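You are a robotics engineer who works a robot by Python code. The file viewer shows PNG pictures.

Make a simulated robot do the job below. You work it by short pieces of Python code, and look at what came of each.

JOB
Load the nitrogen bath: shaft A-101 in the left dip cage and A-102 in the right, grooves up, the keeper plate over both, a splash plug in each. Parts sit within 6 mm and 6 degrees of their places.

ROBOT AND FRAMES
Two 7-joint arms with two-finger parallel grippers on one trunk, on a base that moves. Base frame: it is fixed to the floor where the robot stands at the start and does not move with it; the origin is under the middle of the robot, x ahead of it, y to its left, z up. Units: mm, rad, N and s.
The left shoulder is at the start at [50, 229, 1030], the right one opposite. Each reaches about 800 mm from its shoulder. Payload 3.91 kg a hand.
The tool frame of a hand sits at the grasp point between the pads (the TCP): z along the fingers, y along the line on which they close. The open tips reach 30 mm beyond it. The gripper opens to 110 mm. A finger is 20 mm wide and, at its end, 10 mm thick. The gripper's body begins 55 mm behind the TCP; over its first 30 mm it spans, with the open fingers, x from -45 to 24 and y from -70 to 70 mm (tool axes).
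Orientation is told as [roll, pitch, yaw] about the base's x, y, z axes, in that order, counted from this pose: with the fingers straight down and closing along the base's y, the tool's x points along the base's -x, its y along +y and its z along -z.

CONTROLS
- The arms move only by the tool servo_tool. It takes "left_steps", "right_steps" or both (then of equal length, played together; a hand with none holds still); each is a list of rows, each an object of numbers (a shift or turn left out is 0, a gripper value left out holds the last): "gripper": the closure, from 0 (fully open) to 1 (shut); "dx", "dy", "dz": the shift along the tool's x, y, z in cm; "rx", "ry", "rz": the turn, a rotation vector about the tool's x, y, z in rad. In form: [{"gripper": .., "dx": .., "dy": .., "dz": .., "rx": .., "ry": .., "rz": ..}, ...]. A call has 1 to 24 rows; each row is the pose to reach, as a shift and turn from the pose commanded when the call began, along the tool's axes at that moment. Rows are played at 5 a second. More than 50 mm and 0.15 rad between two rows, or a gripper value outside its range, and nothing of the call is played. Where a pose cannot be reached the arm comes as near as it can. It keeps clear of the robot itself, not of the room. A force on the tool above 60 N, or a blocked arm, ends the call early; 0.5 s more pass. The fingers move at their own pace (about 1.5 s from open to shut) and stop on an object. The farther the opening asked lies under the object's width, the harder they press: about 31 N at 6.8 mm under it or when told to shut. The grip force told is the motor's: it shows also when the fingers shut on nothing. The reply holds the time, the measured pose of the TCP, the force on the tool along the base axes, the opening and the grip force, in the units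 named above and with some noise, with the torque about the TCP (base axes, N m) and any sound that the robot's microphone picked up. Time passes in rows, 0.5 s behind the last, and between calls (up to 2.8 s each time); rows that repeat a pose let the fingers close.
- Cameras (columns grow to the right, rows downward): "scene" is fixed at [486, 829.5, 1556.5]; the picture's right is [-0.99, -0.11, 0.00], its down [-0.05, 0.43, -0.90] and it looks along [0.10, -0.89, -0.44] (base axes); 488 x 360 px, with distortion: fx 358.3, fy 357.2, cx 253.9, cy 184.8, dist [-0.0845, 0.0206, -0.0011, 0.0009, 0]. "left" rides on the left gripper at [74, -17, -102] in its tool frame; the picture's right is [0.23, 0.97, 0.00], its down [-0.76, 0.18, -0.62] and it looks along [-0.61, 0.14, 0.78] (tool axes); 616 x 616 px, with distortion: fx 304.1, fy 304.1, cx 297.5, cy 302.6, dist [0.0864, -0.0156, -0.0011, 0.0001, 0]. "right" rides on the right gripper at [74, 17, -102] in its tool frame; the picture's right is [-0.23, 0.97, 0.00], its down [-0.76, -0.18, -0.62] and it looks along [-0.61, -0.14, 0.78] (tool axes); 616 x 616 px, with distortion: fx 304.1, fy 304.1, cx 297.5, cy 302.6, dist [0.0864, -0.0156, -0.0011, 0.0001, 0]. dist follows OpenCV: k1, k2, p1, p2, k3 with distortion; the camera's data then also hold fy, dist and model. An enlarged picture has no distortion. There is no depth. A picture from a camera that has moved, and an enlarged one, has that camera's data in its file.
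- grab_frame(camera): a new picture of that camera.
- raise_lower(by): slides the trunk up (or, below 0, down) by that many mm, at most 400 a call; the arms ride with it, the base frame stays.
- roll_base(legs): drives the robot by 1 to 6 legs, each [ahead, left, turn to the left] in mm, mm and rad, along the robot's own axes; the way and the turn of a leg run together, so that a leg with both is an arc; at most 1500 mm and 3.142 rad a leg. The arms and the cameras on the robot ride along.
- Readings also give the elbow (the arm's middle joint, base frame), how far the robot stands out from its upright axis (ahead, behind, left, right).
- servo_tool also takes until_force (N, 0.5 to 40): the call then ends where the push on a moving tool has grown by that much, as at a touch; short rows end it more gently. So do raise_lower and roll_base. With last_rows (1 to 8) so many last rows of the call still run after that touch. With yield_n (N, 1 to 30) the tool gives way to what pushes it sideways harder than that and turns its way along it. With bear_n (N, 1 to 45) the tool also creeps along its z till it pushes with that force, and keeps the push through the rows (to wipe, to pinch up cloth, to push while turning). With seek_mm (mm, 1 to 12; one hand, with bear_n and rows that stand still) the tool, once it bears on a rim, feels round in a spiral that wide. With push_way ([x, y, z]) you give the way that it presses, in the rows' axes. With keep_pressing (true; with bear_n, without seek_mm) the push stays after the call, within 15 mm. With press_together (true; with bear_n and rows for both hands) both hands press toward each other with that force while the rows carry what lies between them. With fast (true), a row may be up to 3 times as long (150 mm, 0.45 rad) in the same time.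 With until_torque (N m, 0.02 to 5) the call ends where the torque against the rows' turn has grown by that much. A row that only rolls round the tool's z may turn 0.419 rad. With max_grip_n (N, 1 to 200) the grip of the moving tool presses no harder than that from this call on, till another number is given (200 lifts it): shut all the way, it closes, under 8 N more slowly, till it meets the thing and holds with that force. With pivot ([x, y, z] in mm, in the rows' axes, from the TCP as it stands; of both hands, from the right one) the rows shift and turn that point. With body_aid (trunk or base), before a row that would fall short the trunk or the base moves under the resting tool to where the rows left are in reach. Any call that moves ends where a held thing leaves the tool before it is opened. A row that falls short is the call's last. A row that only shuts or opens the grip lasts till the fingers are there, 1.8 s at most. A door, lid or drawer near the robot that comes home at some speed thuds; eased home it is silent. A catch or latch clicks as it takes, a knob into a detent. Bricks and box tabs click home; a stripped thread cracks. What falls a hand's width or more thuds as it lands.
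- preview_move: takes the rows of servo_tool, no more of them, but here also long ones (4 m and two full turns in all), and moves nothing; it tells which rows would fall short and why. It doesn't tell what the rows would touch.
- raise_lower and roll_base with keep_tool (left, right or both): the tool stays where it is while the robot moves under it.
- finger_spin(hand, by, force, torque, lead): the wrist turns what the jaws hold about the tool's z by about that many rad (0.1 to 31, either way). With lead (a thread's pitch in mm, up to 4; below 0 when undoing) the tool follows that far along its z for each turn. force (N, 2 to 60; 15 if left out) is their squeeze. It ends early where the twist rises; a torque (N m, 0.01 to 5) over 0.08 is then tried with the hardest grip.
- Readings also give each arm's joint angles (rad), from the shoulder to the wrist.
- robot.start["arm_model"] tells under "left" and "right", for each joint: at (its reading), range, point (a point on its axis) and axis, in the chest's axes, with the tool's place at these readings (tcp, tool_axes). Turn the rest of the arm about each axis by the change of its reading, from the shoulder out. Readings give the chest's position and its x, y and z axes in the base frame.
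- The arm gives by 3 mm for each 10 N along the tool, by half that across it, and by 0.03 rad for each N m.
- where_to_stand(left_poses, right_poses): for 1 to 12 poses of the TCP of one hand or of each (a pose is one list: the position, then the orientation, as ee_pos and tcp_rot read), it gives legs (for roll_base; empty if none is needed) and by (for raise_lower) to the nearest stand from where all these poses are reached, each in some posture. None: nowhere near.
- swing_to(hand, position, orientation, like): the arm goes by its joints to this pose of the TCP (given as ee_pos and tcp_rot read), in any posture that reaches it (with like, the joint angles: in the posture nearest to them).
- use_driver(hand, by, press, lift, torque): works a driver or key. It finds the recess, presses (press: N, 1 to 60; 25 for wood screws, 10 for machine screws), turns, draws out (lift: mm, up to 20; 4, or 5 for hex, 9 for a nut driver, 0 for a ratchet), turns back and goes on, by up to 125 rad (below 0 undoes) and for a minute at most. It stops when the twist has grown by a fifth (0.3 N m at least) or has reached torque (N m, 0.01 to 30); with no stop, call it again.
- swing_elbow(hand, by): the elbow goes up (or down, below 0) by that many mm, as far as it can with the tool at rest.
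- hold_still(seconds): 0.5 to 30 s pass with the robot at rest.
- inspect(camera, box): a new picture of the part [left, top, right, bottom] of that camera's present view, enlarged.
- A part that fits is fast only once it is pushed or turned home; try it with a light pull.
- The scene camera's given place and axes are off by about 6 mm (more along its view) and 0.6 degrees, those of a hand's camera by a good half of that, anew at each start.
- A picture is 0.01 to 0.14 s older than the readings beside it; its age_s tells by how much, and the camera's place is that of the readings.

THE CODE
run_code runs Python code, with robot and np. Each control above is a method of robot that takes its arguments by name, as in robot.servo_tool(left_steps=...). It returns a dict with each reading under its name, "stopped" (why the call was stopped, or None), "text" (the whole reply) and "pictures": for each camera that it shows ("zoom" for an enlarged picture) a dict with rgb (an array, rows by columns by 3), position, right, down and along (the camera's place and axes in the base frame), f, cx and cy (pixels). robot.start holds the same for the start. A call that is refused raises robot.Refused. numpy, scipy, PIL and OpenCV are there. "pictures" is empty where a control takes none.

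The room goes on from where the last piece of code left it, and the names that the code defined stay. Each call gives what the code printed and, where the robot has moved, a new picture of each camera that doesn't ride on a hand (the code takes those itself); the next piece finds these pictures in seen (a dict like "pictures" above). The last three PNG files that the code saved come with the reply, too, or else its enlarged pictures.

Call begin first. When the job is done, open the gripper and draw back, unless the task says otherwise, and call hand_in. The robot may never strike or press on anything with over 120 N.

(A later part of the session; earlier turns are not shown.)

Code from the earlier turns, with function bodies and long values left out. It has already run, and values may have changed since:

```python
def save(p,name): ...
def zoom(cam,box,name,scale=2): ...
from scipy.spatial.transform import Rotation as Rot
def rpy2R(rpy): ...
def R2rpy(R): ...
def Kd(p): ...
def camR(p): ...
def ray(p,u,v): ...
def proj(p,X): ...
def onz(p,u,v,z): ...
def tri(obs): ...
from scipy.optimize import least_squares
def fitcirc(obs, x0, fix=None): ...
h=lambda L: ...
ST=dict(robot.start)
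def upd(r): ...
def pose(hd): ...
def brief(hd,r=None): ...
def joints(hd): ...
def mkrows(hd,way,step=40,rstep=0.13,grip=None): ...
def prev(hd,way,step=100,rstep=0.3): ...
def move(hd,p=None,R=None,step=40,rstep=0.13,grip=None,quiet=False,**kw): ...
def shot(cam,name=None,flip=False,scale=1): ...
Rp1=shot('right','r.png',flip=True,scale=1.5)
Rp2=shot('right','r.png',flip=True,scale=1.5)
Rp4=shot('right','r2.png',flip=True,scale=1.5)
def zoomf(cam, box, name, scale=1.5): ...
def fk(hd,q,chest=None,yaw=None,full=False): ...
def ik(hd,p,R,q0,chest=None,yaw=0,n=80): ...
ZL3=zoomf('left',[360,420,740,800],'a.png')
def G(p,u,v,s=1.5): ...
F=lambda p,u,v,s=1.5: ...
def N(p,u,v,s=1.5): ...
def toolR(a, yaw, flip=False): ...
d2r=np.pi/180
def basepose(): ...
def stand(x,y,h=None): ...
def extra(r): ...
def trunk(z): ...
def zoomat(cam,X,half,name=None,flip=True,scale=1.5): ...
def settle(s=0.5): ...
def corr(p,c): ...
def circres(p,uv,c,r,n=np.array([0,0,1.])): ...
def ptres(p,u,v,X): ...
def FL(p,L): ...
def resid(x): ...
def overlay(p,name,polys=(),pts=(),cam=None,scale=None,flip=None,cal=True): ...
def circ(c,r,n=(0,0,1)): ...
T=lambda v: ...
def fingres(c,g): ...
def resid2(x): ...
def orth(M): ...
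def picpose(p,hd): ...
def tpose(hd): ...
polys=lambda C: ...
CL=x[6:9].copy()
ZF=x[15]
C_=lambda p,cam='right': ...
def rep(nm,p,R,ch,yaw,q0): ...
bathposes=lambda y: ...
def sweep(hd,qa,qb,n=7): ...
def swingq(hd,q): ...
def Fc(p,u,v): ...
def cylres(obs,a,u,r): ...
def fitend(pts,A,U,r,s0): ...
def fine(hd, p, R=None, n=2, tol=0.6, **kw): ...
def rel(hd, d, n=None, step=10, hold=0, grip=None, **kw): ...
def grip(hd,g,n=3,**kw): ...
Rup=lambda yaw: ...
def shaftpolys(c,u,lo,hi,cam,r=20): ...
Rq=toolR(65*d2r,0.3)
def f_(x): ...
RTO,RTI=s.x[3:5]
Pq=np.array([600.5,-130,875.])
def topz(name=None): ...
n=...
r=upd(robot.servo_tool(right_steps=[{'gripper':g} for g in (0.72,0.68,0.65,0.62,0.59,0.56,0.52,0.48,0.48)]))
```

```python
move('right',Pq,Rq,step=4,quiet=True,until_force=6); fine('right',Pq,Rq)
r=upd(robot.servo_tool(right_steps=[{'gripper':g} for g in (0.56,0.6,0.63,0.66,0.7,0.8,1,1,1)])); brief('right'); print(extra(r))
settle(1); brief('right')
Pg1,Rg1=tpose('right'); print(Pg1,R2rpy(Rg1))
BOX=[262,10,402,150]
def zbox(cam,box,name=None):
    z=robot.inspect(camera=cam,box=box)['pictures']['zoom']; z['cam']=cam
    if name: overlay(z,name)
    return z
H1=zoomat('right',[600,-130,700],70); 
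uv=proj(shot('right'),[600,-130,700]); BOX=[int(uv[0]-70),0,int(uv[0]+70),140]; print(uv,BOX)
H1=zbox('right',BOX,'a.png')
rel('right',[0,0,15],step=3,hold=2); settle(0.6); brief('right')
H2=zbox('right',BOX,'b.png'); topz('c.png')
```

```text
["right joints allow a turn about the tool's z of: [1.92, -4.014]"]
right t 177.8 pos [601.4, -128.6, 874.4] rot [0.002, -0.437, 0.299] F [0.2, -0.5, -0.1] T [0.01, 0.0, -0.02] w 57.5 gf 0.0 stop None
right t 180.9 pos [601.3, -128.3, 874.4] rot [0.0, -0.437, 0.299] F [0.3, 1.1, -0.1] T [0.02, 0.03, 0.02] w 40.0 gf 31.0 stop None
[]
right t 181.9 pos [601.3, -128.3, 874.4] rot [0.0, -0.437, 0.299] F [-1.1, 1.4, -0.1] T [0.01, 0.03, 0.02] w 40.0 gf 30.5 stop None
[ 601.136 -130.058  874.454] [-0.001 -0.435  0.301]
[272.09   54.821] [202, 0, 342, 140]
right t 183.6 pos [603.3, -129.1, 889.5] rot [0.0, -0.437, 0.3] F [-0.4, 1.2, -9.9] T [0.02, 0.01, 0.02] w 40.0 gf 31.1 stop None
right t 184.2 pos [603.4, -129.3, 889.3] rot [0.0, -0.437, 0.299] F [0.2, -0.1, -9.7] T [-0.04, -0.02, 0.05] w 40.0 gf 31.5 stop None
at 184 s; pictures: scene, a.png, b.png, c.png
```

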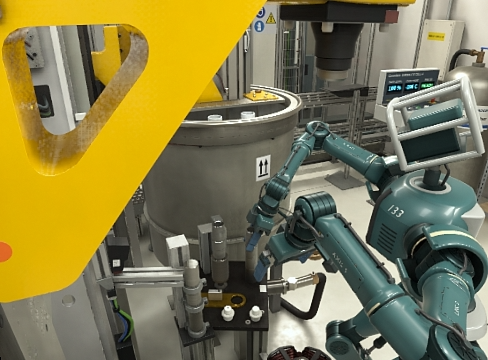

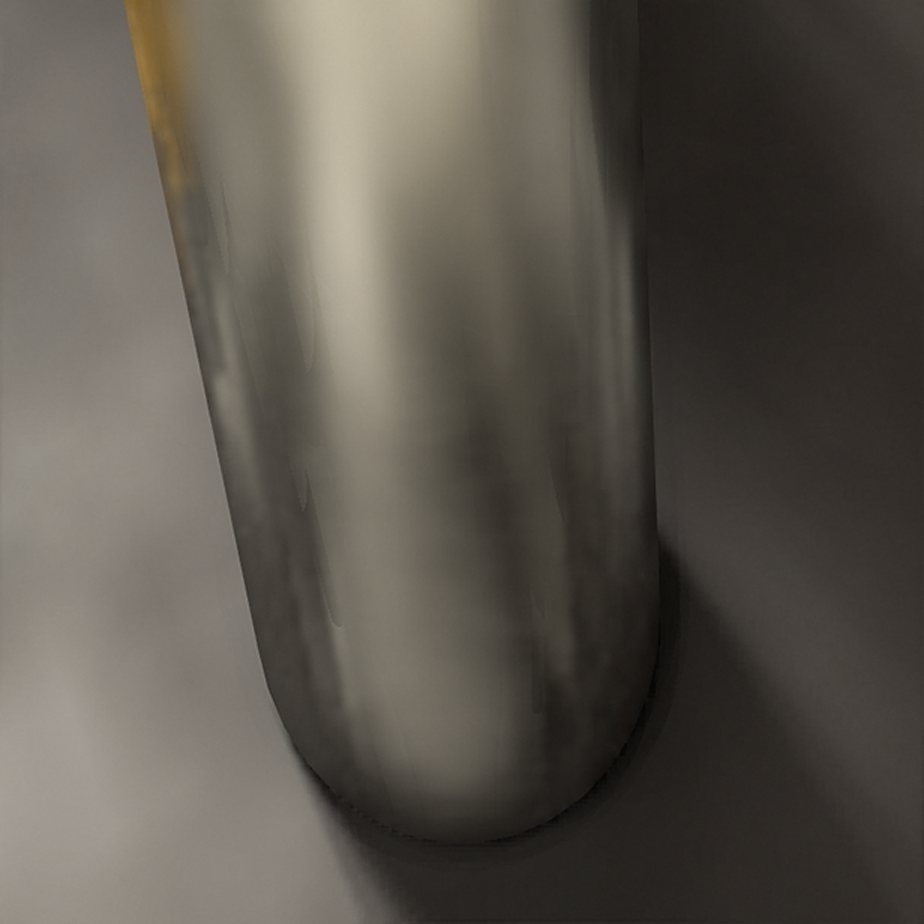

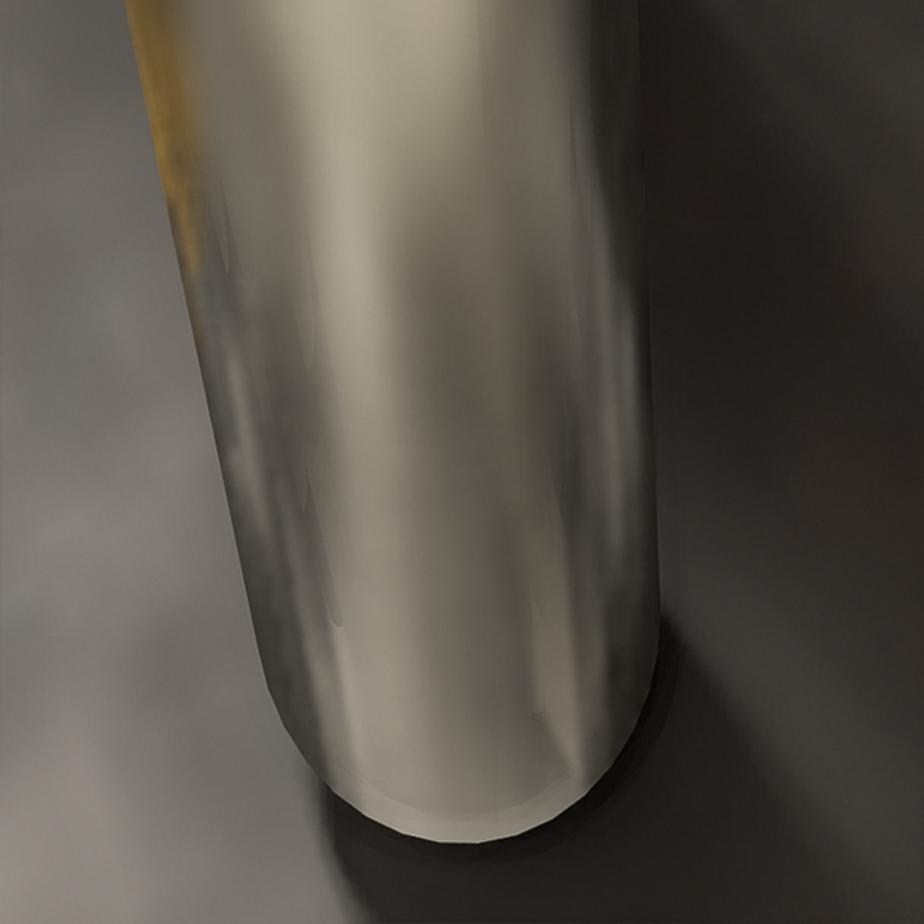

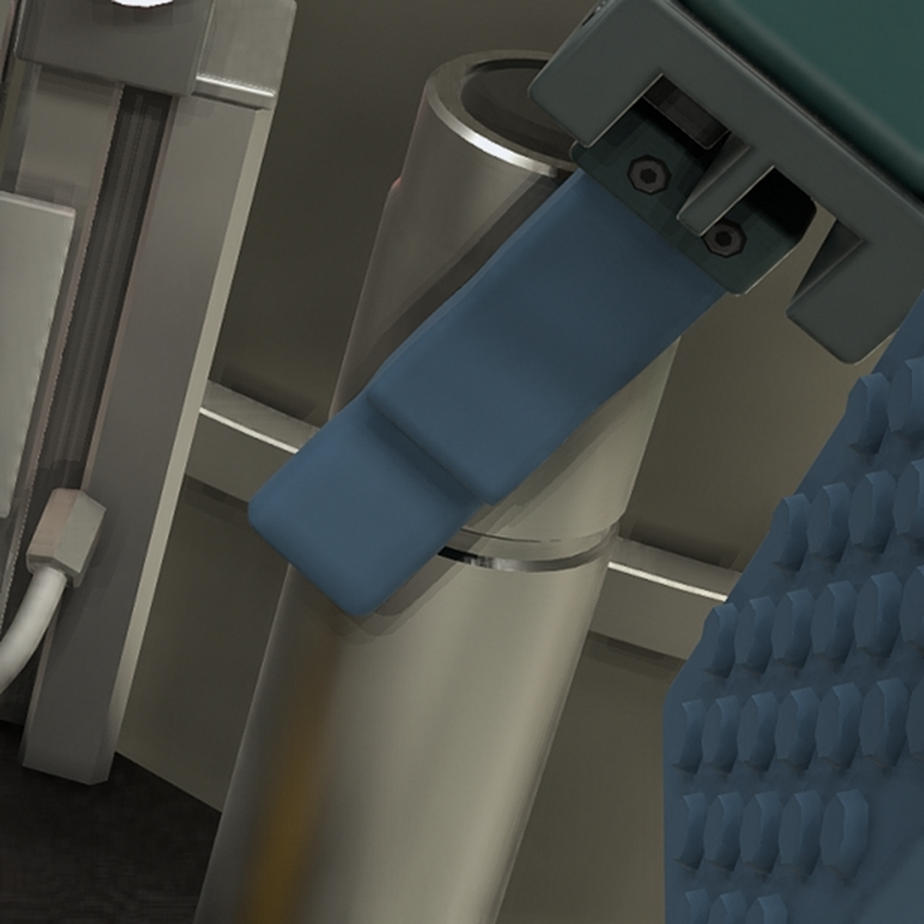

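```python
P_,R_=pose('right'); dz=R_.T@np.array([0,0,1.])
rows=[dict(dx=float(dz[0]*h_),dy=float(dz[1]*h_),dz=float(dz[2]*h_)) for h_ in (0.8,0,-0.6,0.8,0,-0.6,0.8,0,0)]
r=upd(robot.servo_tool(right_steps=rows)); settle(4); brief('right')
H3=zbox('right',BOX,'a.png')
qH=C_(H1)
bot=[(270,690),(287,733),(325,783),(362,815),(403,834),(440,842),(475,843),(512,836),(552,819),(585,796),(612,769),(640,720),(655,680)]
sil=[Fc(H1,*p) for p in[(127,5),(160,180),(200,380),(240,560),(255,635),(640,20),(648,250),(655,450),(660,600)]]
for rb in (17.5,18,18.5,None):
    def f_(x):
        c=np.array([x[0],x[1],700.3]); return np.r_[circres(qH,FL(H2,bot),c,rb or x[2])/0.15,cylres(sil,c,np.array([0,0,1.]),x[3])/0.2,(x[3]-19.9)/0.2]
    s=least_squares(f_,[600,-130,18,20]); print(rb,s.x,np.abs(s.fun).max())
```

```text
right t 190.3 pos [602.6, -130.7, 888.4] rot [0.002, -0.434, 0.299] F [0.2, 0.2, -9.9] T [0.01, -0.01, -0.01] w 40.0 gf 31.4 stop None
17.5 [ 598.178 -131.017   22.792   19.633] 11.230369111954362
18 [ 598.779 -130.945   18.075   19.735] 9.143975811757937
18.5 [ 599.382 -130.871   19.096   19.837] 7.179555071655023
None [ 601.466 -130.614   20.226   20.19 ] 1.4569763815515913
at 190 s; pictures: scene, a.png
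```

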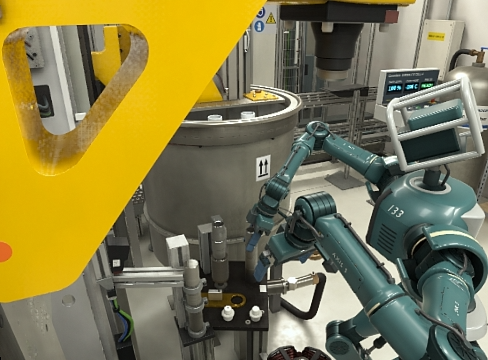

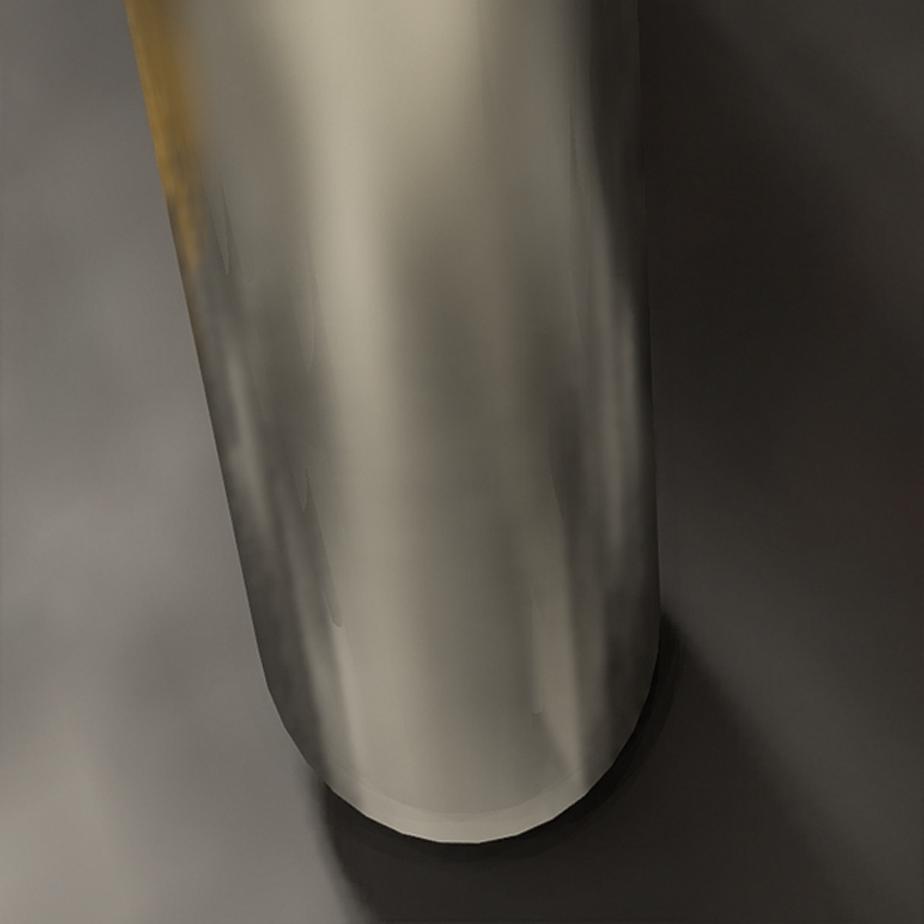

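```python
s=least_squares(lambda x:np.r_[circres(qH,FL(H2,bot),np.array([x[0],x[1],702.]),20.05)/0.15,cylres(sil,np.array([x[0],x[1],702.]),np.array([0,0,1.]),20.0)/0.2],[600,-130]); print(s.x,np.abs(s.fun).max())
Bt=Rg1.T@(np.array([s.x[0],s.x[1],700.3])-Pg1); Ut=Rg1.T@np.array([0,0,1.]); print(Bt,Ut)
move('right',[590,-150,960],Rq,step=12,quiet=True)
move('right',[560,-200,1060],toolR(65*d2r,0.0),step=15,rstep=0.05); joints('right')
trunk(1280); brief('right')
prev('right',[([560,-220,1430],toolR(65*d2r,-0.1))],step=40)
```

```text
[ 600.644 -130.741] 1.6213988293326764
[ 74.07   -0.291 157.62 ] [-0.422 -0.001 -0.907]
    ["right joints allow a turn about the tool's z of: [1.92, -3.84]"]
right t 194.3 pos [562.1, -199.5, 1058.4] rot [0.002, -0.443, 0.003] F [0.4, 0.9, -8.7] T [0.0, -0.01, -0.02] w 40.0 gf 30.8 stop None
   err mm 2.7 rad 0.008
    ["right joints allow a turn about the tool's z of: [2.094, -4.014]"]
right q [2.339, 0.768, -1.932, 1.958, 1.742, -1.367, 1.133] elbow [324.0, -459.1, 1222.5] chest [98.7, -30.3, 1063.4] base [96.9, -30.7, 0.007]
trunk [101.0, -30.4, 1279.7] []
right t 197.5 pos [561.3, -198.8, 1274.8] rot [-0.001, -0.44, 0.004] F [0.1, -0.1, -9.8] T [-0.01, 0.04, 0.02] w 40.0 gf 30.7 stop None
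4 rows: every row is in reach
at 197 s; pictures: scene
```

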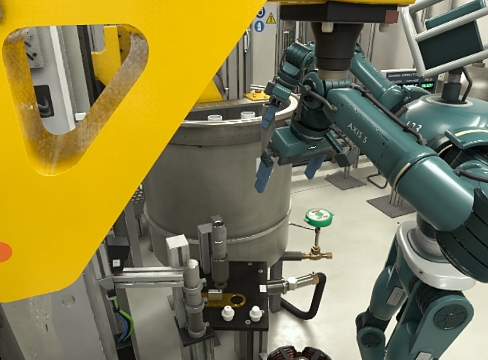

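```python
move('right',[560,-220,1430],toolR(65*d2r,-0.1),step=15); joints('right')
stand(255,-235); brief('right'); brief('left')
zbox('right',BOX,'a.png')
def place_pose(C,zb,yaw,Bt,Ut,a=65):
    R=toolR(a*d2r,yaw); u=R@Ut; w=np.cross(u,[0,0,1.]); R=Rot.from_rotvec(w).as_matrix()@R
    return np.array([C[0],C[1],zb])-R@Bt,R
Pp,Rp=place_pose(CL,1255,-0.2,Bt,Ut); print(Pp)
prev('right',[(Pp,Rp),(Pp-[0,0,170],Rp)],step=40)
```

```text
right t 200.0 pos [559.6, -220.9, 1432.9] rot [-0.001, -0.439, -0.102] F [-0.7, -0.6, -8.8] T [0.03, -0.02, -0.02] w 40.0 gf 30.5 stop None
   err mm 3.1 rad 0.004
    ["right joints allow a turn about the tool's z of: [2.094, -4.014]"]
right q [2.527, 0.649, -1.824, 1.55, 1.946, -1.686, 0.958] elbow [303.2, -431.3, 1489.2] chest [100.8, -30.3, 1279.6] base [96.8, -30.7, 0.007]
stand [ 236.3   -211.8      0.007] stopped in leg 1: the robot was blocked (the scanner: something stands in the base's way); the commanded pose is now the measured one ['stops so far: 1', "stopped in leg 1: the robot was blocked (the scanner: something stands in the base's way); the commanded pose is now the measured one"]
right t 206.6 pos [693.6, -404.8, 1432.3] rot [0.001, -0.439, -0.102] F [-0.3, 0.3, -9.8] T [0.0, -0.01, 0.01] w 40.0 gf 31.5 stop stopped in leg 1: the robot was blocked (the scanner: something stands in the base's way); the commanded pose is now the measured one
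left t 206.6 pos [625.6, 15.4, 1274.5] rot [0.001, -0.448, -0.897] F [-0.4, -0.3, -0.8] T [-0.02, 0.04, -0.02] w 110.0 gf 0.1 stop stopped in leg 1: the robot was blocked (the scanner: something stands in the base's way); the commanded pose is now the measured one
[ 794.135 -505.737 1429.154]
9 rows: every row is in reach
at 207 s; pictures: scene, a.png
```

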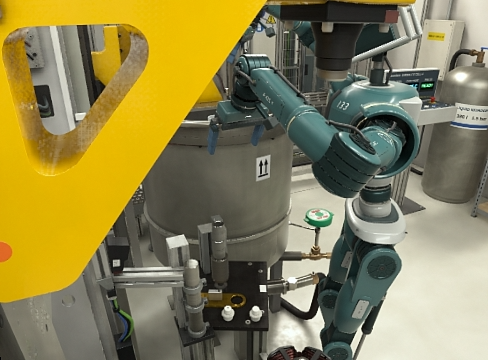

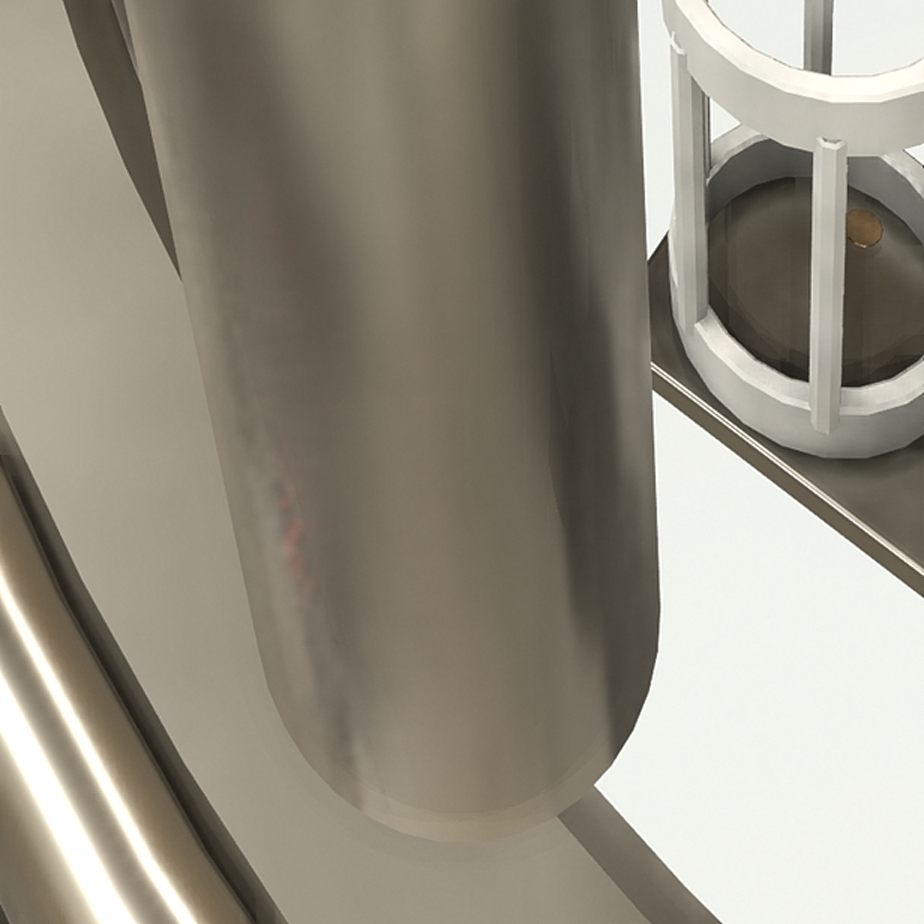

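```python
move('right',Pp,Rp,step=15,rstep=0.05,quiet=True); joints('right')
Pp2,Rp=place_pose(CL,1200,-0.2,Bt,Ut)
move('right',Pp2,Rp,step=12,quiet=True); fine('right',Pp2,Rp); joints('right'); settle()
def held(p,hd='right'):
    P_,R_=picpose(p,hd); return P_+R_@Bt,R_@Ut
z=zbox('right',[182,0,362,180]); b,u=held(z); print('foot',b,u)
overlay(z,'a.png',[circ(CL,28),circ(CL,23),circ(b+u*1.7,20,u),circ([b[0],b[1],CL[2]],20)])
K1=z
```

```text
right t 209.8 pos [795.5, -502.2, 1429.8] rot [-0.002, -0.432, -0.195] F [0.3, 0.3, -9.1] T [-0.04, 0.0, 0.04] w 40.0 gf 31.3 stop None
   err mm 3.8 rad 0.005
    ["right joints allow a turn about the tool's z of: [2.443, -3.665]", 'stops so far: 1']
right q [2.381, 0.618, -1.888, 1.119, 1.808, -1.669, 0.637] elbow [473.3, -601.4, 1465.4] chest [236.4, -211.9, 1279.2] base [235.1, -214.8, 0.009]
    ["right joints allow a turn about the tool's z of: [2.269, -3.665]", 'stops so far: 1']
right t 212.6 pos [795.2, -505.5, 1373.9] rot [-0.002, -0.434, -0.197] F [-0.5, 0.0, -9.9] T [-0.02, 0.01, 0.01] w 40.0 gf 30.4 stop None
right q [2.332, 0.717, -1.915, 1.311, 1.768, -1.569, 0.73] elbow [471.0, -628.6, 1444.8] chest [236.4, -211.9, 1279.2] base [235.1, -214.8, 0.009]
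foot [ 794.001 -507.643 1200.123] [0.001 0.002 1.   ]
at 213 s; pictures: scene, a.png
```

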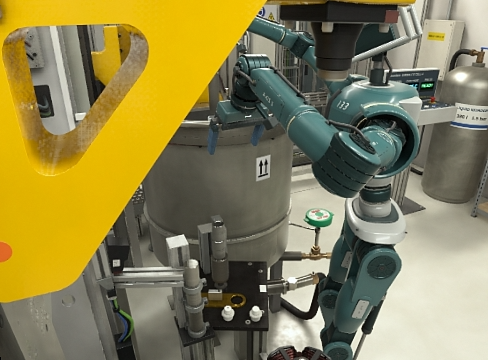

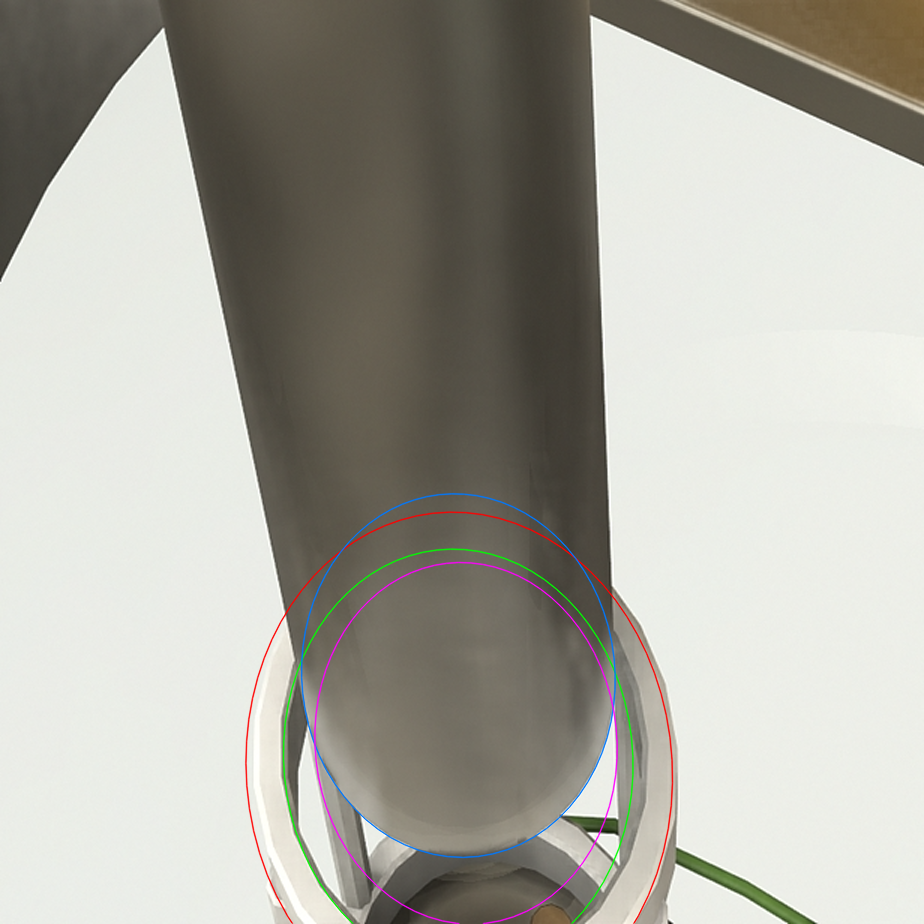

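```python
rel('right',[0,0,-25],step=2.5,until_force=4,hold=2)
z=zbox('right',[182,0,362,180]); b,u=held(z); print('foot',b,u)
overlay(z,'a.png',[circ(CL,28),circ(CL,23),circ([b[0],b[1],CL[2]],20)])
if not ST['stopped']:
    rel('right',[0,0,-65],step=4,until_force=4,hold=2)
    z=zbox('right',[182,0,362,180]); b,u=held(z); print('foot',b,u)
    overlay(z,'b.png',[circ(CL,28),circ(CL,23),circ([b[0],b[1],CL[2]],20),circ([CL[0],CL[1],ZF],28)])
```

```text
right t 215.9 pos [796.2, -505.3, 1347.3] rot [-0.002, -0.434, -0.197] F [0.6, 0.2, -9.6] T [0.0, 0.03, 0.0] w 40.0 gf 30.5 stop None
    ['stops so far: 1']
foot [ 793.95  -506.72  1174.066] [0.002 0.    1.   ]
right t 219.9 pos [796.1, -506.0, 1284.4] rot [-0.002, -0.434, -0.197] F [-0.6, -0.1, -8.7] T [0.01, -0.01, 0.01] w 40.0 gf 30.6 stop None
    ['stops so far: 1']
foot [ 794.693 -506.559 1109.445] [0.001 0.002 1.   ]
at 220 s; pictures: scene, a.png, b.png
```

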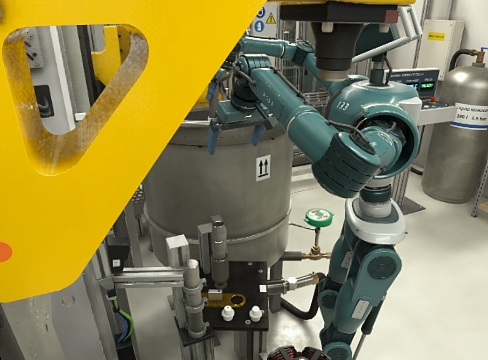

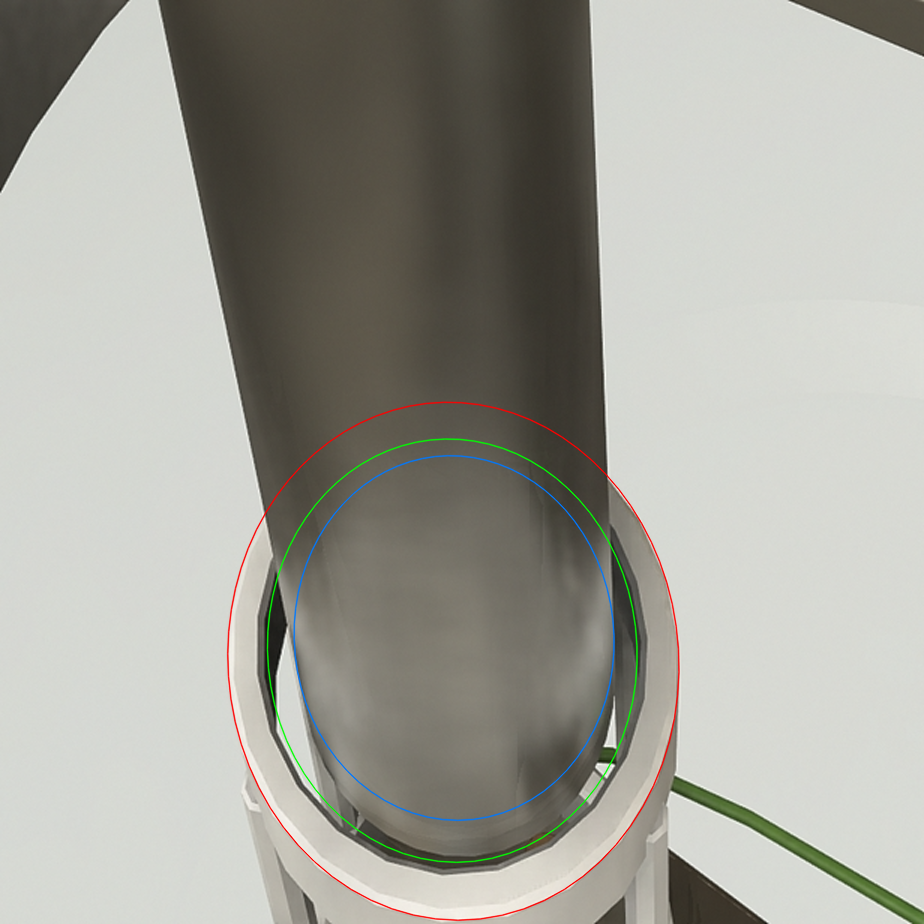

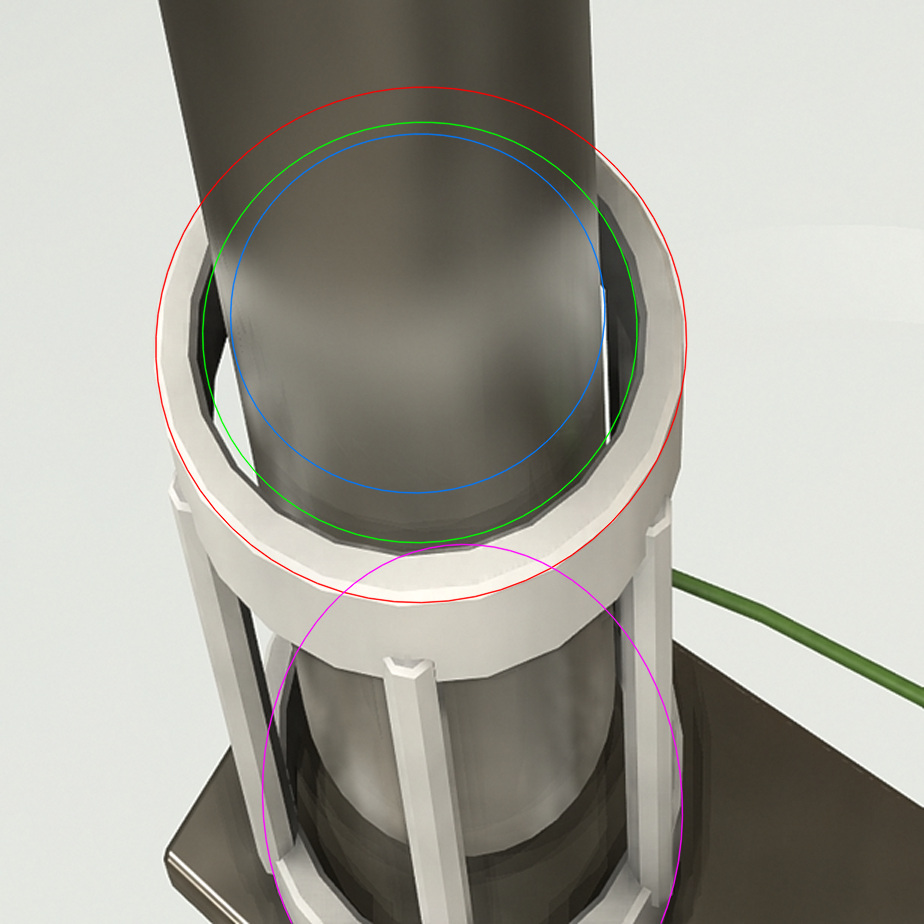

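```python
def extra(r): return [l for l in r['text'].split('\n') if not any(l.startswith(k) for k in ('time_s','left_','right_','trunk travel','robot x','stands out','chest ','right joints allow','left joints allow','stops so far: 1'))]
rel('right',[-1.2,0.3,-16],step=3,until_force=4,hold=2)
b,u=held(shot('right')); print('foot',b,u)
if not ST['stopped']:
    rel('right',[0,0,-16],step=1.0,until_force=6)
settle(0.6); brief('right')
z=zbox('right',[162,0,382,220]); b,u=held(z); print('foot',b,u)
overlay(z,'a.png',[circ(CL,28),circ(CL,23),circ([b[0],b[1],CL[2]],20),circ([CL[0],CL[1],ZF],28)])
```

```text
right t 221.8 pos [794.7, -506.1, 1268.0] rot [-0.002, -0.434, -0.197] F [-0.5, -0.2, -9.3] T [0.01, 0.02, -0.02] w 40.0 gf 30.6 stop None
foot [ 793.259 -506.327 1095.507] [0.    0.001 1.   ]
right t 224.9 pos [793.6, -504.8, 1260.3] rot [-0.004, -0.436, -0.196] F [0.3, -0.6, -7.4] T [-0.05, -0.05, 0.0] w 40.0 gf 31.0 stop stopped in row 13 (right hand): the force on the tool changed by as much as was asked; the commanded pose now lies on the row's line, as far along as the tool got
    ["stopped in row 13 (right hand): the force on the tool changed by as much as was asked; the commanded pose now lies on the row's line, as far along as the tool got"]
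right t 225.5 pos [793.8, -504.8, 1260.4] rot [-0.005, -0.435, -0.197] F [-0.4, 0.0, -8.9] T [-0.09, -0.04, 0.01] w 40.0 gf 31.1 stop None
foot [ 792.977 -507.318 1085.82 ] [0.    0.003 1.   ]
at 225 s; pictures: scene, a.png
```

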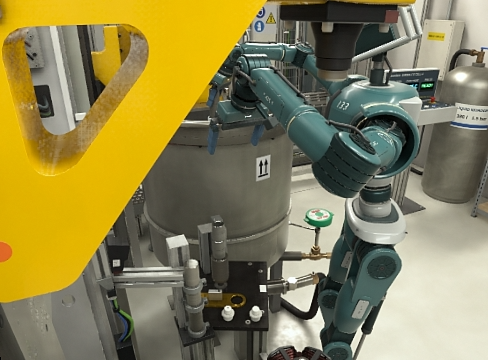

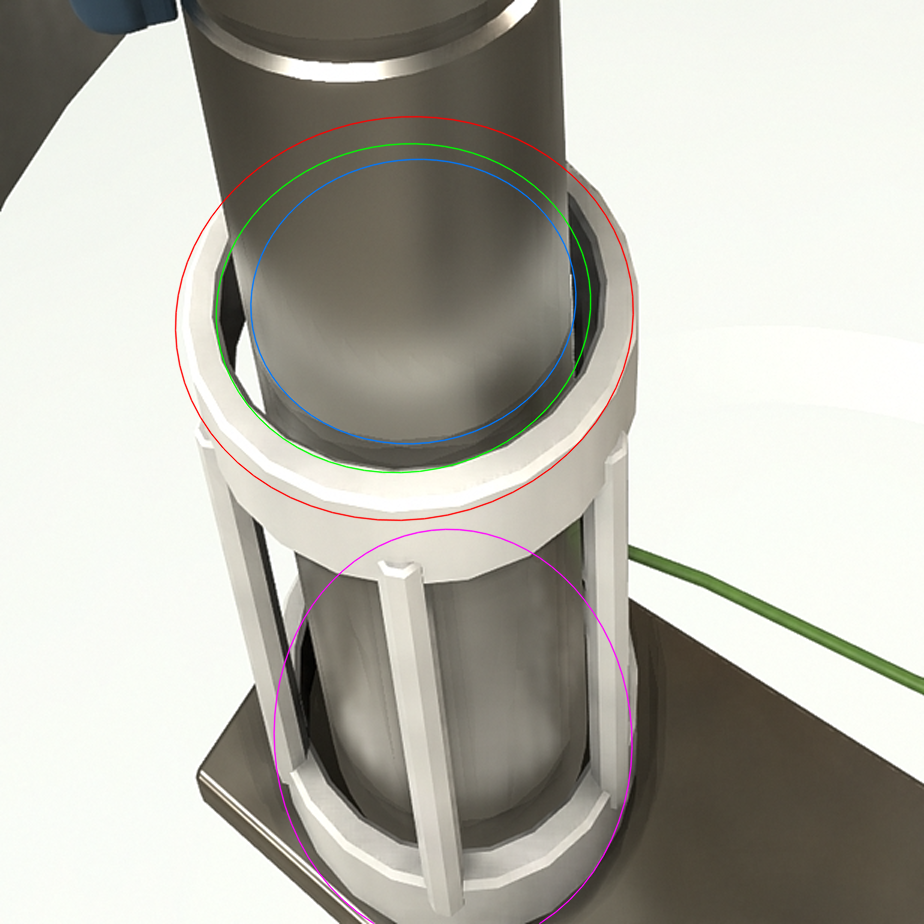

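```python
def unload(hd='right',lim=-2.0,maxn=8):
    for i in range(maxn):
        f=ST[hd+'_ft_force'][2]
        if f>lim: break
        rel(hd,[0,0,-float(np.clip(-f/4,0.6,1.5))],n=2,hold=3)
def release(hd='right',seq=(0.72,0.68,0.65,0.62,0.59,0.56,0.52,0.46,0.4,0.4)):
    r=upd(robot.servo_tool(**{hd+'_steps':[{'gripper':g} for g in seq]})); brief(hd); print(extra(r))
unload(); release()
rel('right',[-20,4,60],step=10,until_force=6)
rel('right',[-30,6,40],step=15,hold=2)
z=zoomat('right',[CL[0],CL[1],1230],130); overlay(z,'a.png',[circ(CL,28),circ([CL[0],CL[1],ZF+210],RTO),circ([CL[0],CL[1],ZF+210],RTI)]); K2=z
```

```text
right t 226.5 pos [793.4, -505.3, 1260.3] rot [0.0, -0.436, -0.195] F [0.9, 0.0, -2.6] T [0.05, -0.06, 0.0] w 40.0 gf 30.9 stop None
right t 227.6 pos [793.4, -505.3, 1260.3] rot [0.0, -0.435, -0.197] F [0.9, -0.2, -2.8] T [0.03, -0.07, -0.01] w 40.0 gf 30.8 stop None
right t 228.7 pos [793.1, -504.8, 1260.3] rot [-0.003, -0.438, -0.195] F [1.2, -0.8, -2.5] T [-0.05, -0.14, -0.01] w 40.0 gf 31.0 stop None
right t 229.8 pos [793.4, -505.1, 1260.3] rot [-0.002, -0.437, -0.197] F [1.4, -0.5, 0.1] T [0.04, -0.05, -0.01] w 40.0 gf 30.6 stop None
right t 234.3 pos [793.8, -505.1, 1259.4] rot [0.002, -0.443, -0.197] F [-0.3, 0.1, 0.0] T [0.0, 0.06, -0.02] w 66.3 gf 0.0 stop None
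[]
right t 237.3 pos [775.8, -501.6, 1314.9] rot [0.001, -0.438, -0.197] F [0.1, -0.7, 0.1] T [0.03, -0.01, 0.02] w 66.3 gf 0.0 stop None
right t 238.6 pos [744.0, -495.4, 1355.8] rot [0.0, -0.441, -0.197] F [0.7, 0.7, 0.3] T [-0.04, 0.04, 0.01] w 66.3 gf 0.2 stop None
at 239 s; pictures: scene, a.png
```

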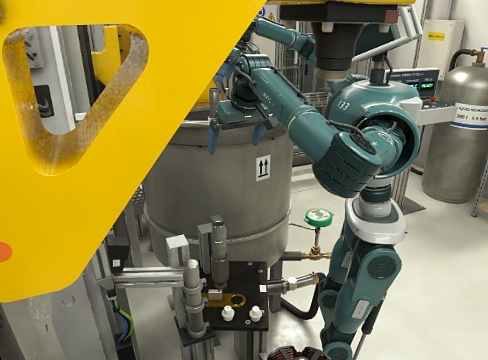

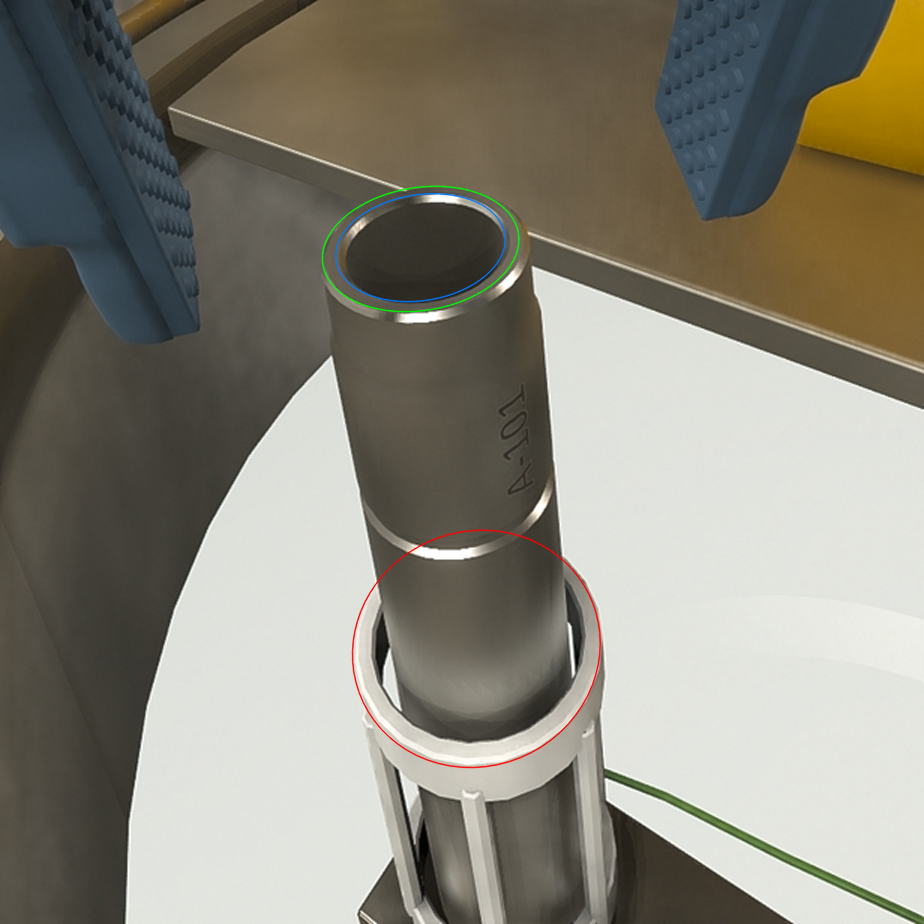

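```python
move('right',[690,-380,1380],toolR(65*d2r,0.0),quiet=True)
stand(130,-40)
move('right',[590,-160,1270],toolR(65*d2r,0.2),quiet=True); joints('right')
trunk(1100)
Rq2=toolR(65*d2r,0.25)
move('right',[680,-113,1015],Rq2,step=20,quiet=True); settle(); joints('right'); brief('right')
T5=zoomat('right',[703,-108,947],60,'a.png')
T5b=zoomat('right',[703,-108,860],130,'b.png')
```

```text
["right joints allow a turn about the tool's z of: [2.269, -4.014]", 'stops so far: 1']
stand [129.1   -40.2     0.008] None []
    ["right joints allow a turn about the tool's z of: [2.269, -4.014]", 'stops so far: 1']
right q [2.267, 0.681, -1.854, 1.934, 1.756, -1.318, 1.025] elbow [380.8, -448.8, 1435.5] chest [129.0, -40.4, 1279.1] base [129.2, -40.2, 0.01]
trunk [130.6, -40.7, 1101.1] []
    ["right joints allow a turn about the tool's z of: [2.094, -3.84]", 'stops so far: 1']
right q [2.039, 0.45, -1.927, 1.616, 1.642, -1.143, 0.923] elbow [441.5, -385.4, 1224.1] chest [129.2, -39.5, 1098.3] base [129.2, -40.2, 0.01]
right t 248.5 pos [680.8, -113.7, 1013.9] rot [0.0, -0.432, 0.243] F [0.4, 0.3, -0.2] T [0.0, 0.03, -0.01] w 66.3 gf 0.0 stop None
at 249 s; pictures: scene, a.png, b.png
```

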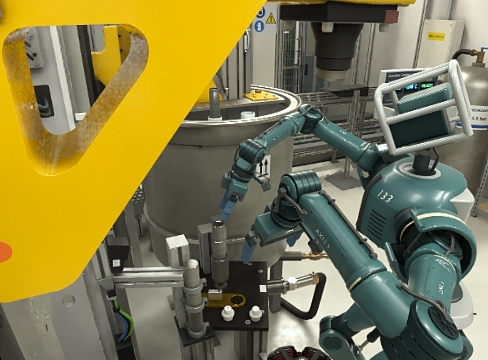

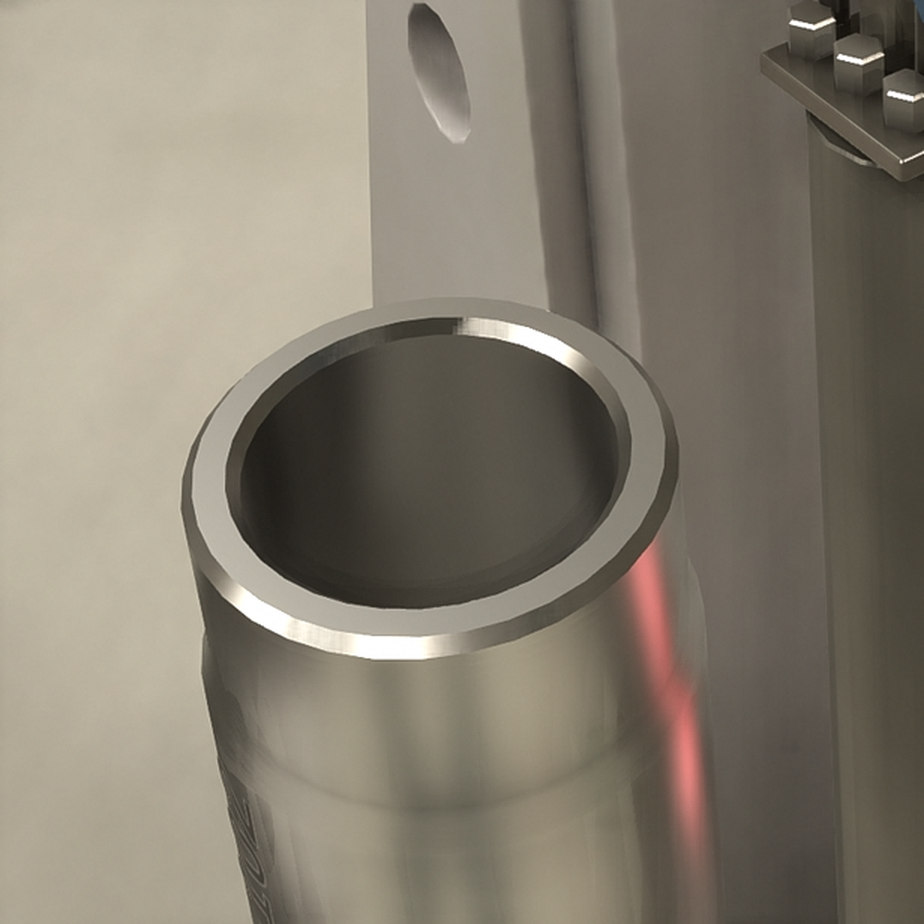

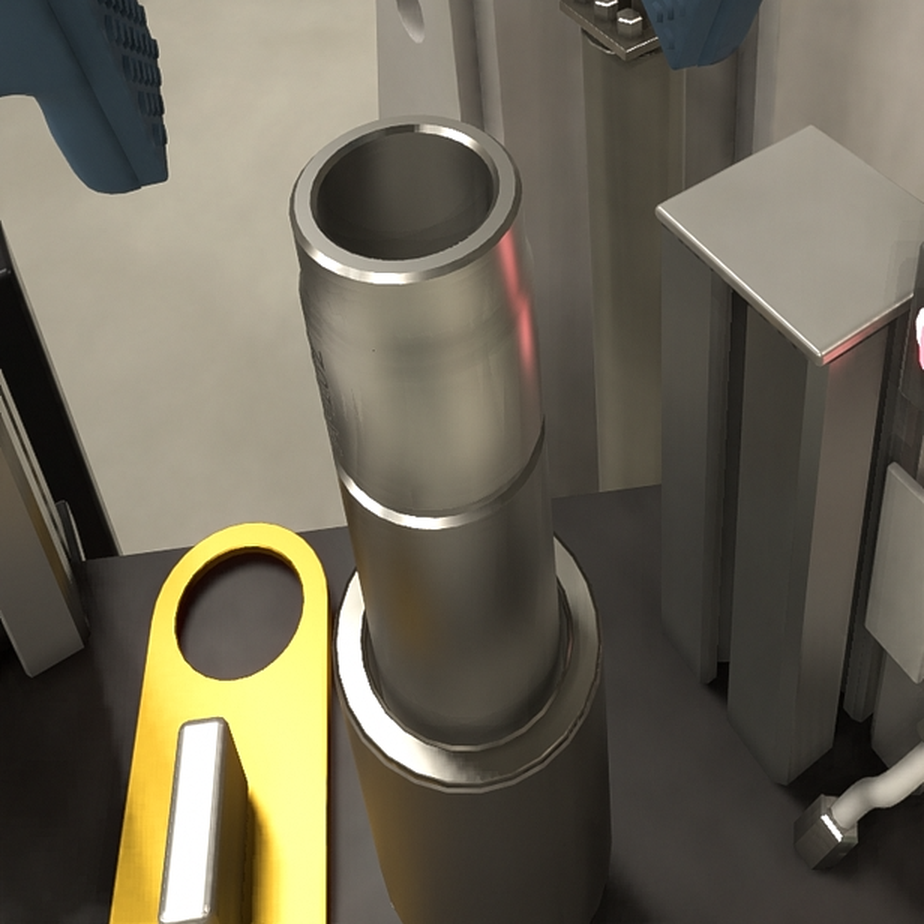

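```python
outer=[(191,480),(205,425),(250,372),(340,316),(455,297),(560,316),(635,370),(665,430),(660,490),(620,560),(540,612),(430,636),(340,632),(255,595),(208,540)]
inner=[(225,475),(240,420),(290,365),(370,328),(455,317),(540,331),(605,380),(631,435),(622,490),(580,555),(500,596),(410,608),(330,598),(260,555)]
sil=[Fc(T5b,*p) for p in[(303,310),(320,390),(340,480),(356,570),(366,630),(538,330),(545,430),(553,530),(560,620)]]
q5=C_(T5)
def f_(x):
    c=np.array(x[:3]); return np.r_[circres(q5,FL(T5,outer),c,x[3])/0.1,circres(q5,FL(T5,inner),c,x[4])/0.1,cylres(sil,c,np.array([0,0,1.]),x[5])/0.3,(x[5]-19.9)/0.1]
s=least_squares(f_,[703,-108,947,17,15,20]); print(s.x,s.fun.round(1)); S2top=s.x[:3].copy()
print(tri([(q5,)+F(T5,428,463)[1:],F(ZL3,541,83),Fc(Rp4,805,707),Fc(Rp2,680,876),Fc(Rp1,233,748)]))
hol=[(337,650),(345,700),(380,752),(440,782),(500,780),(560,745),(596,680),(598,620),(580,565),(345,600)]
s=least_squares(lambda x:circres(C_(T5b),FL(T5b,hol),np.array([S2top[0],S2top[1],x[0]]),x[1]),[830,28]); print('holder',s.x,s.fun.round(1))
print('groove z',least_squares(lambda x:circres(C_(T5b),FL(T5b,[(360,497),(430,523),(500,497)]),np.array([S2top[0],S2top[1],x[0]]),19.7),[890]).x, 'A101',least_squares(lambda x:circres(C_(K2),FL(K2,[(380,528),(445,554),(520,528)]),np.array([CL[0],CL[1],x[0]]),19.7),[1240]).x-ZF-210)
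```

```text
[ 703.546 -107.52   952.791   17.896   15.385   19.858] [ 0.7  1.8 -0.5  1.2 -0.4 -0.9 -2.3 -0.3  0.4  3.6  2.2 -0.7 -0.2 -1.4 -2.6  0.1  1.8  2.3  0.8 -0.1  0.7 -2.5 -1.  -1.2  3.3  1.3 -1.3 -0.7 -2.1 -0.7 -1.
 -1.8 -0.2  1.4 -0.1 -0.2  0.4  0.9 -0.4]
(array([ 702.3, -106.9,  951.1]), [1.4, 2.6, 2.5, 0.8, 2.0])
holder [828.734  27.837] [-0.4 -0.1 -0.1 -0.3 -0.2  0.2  0.5  0.3  0.6 -0.6]
groove z [896.916] A101 [-57.55]
at 249 s; pictures: none, as the robot has not moved
```

```python
Pq2=np.array([703.0,-107.5,916.])
move('right',Pq2+[-6,-2,45],Rq2,step=15,grip=0.36,quiet=True)
move('right',Pq2,Rq2,step=8,quiet=True,until_force=6); fine('right',Pq2,Rq2)
r=upd(robot.servo_tool(right_steps=[{'gripper':g} for g in (0.5,0.56,0.6,0.63,0.66,0.7,0.8,1,1,1)])); brief('right'); print(extra(r))
settle(1); brief('right')
Pg2,Rg2=tpose('right'); print(Pg2,R2rpy(Rg2))
J1=zbox('right',[180,100,400,320],'a.png')
rel('right',[0,0,12],step=2,hold=2); settle(1); brief('right')
J2=zbox('right',[180,100,400,320],'b.png')
```

```text
["right joints allow a turn about the tool's z of: [2.094, -3.84]", 'stops so far: 1']
    ["right joints allow a turn about the tool's z of: [2.094, -3.84]", 'stops so far: 1']
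right t 253.5 pos [704.3, -107.7, 916.5] rot [0.0, -0.432, 0.253] F [0.3, 0.1, -0.1] T [0.05, 0.01, 0.01] w 70.3 gf 0.1 stop None
right t 256.5 pos [703.9, -106.8, 917.3] rot [0.006, -0.433, 0.253] F [0.5, 2.0, 1.3] T [0.23, 0.0, 0.0] w 39.8 gf 31.1 stop None
[]
right t 257.5 pos [703.9, -106.9, 917.3] rot [0.006, -0.433, 0.253] F [-0.3, 2.1, 1.9] T [0.25, 0.06, 0.03] w 39.8 gf 30.9 stop None
[ 703.147 -107.129  915.453] [ 0.008 -0.433  0.254]
right t 259.2 pos [705.0, -107.2, 924.2] rot [0.006, -0.431, 0.251] F [-1.4, 1.9, -10.7] T [0.11, 0.11, 0.01] w 39.8 gf 31.3 stop None
right t 260.2 pos [705.1, -107.1, 924.4] rot [0.006, -0.431, 0.251] F [-0.7, 0.9, -9.2] T [0.09, 0.13, -0.01] w 39.8 gf 30.6 stop None
at 260 s; pictures: scene, a.png, b.png
```

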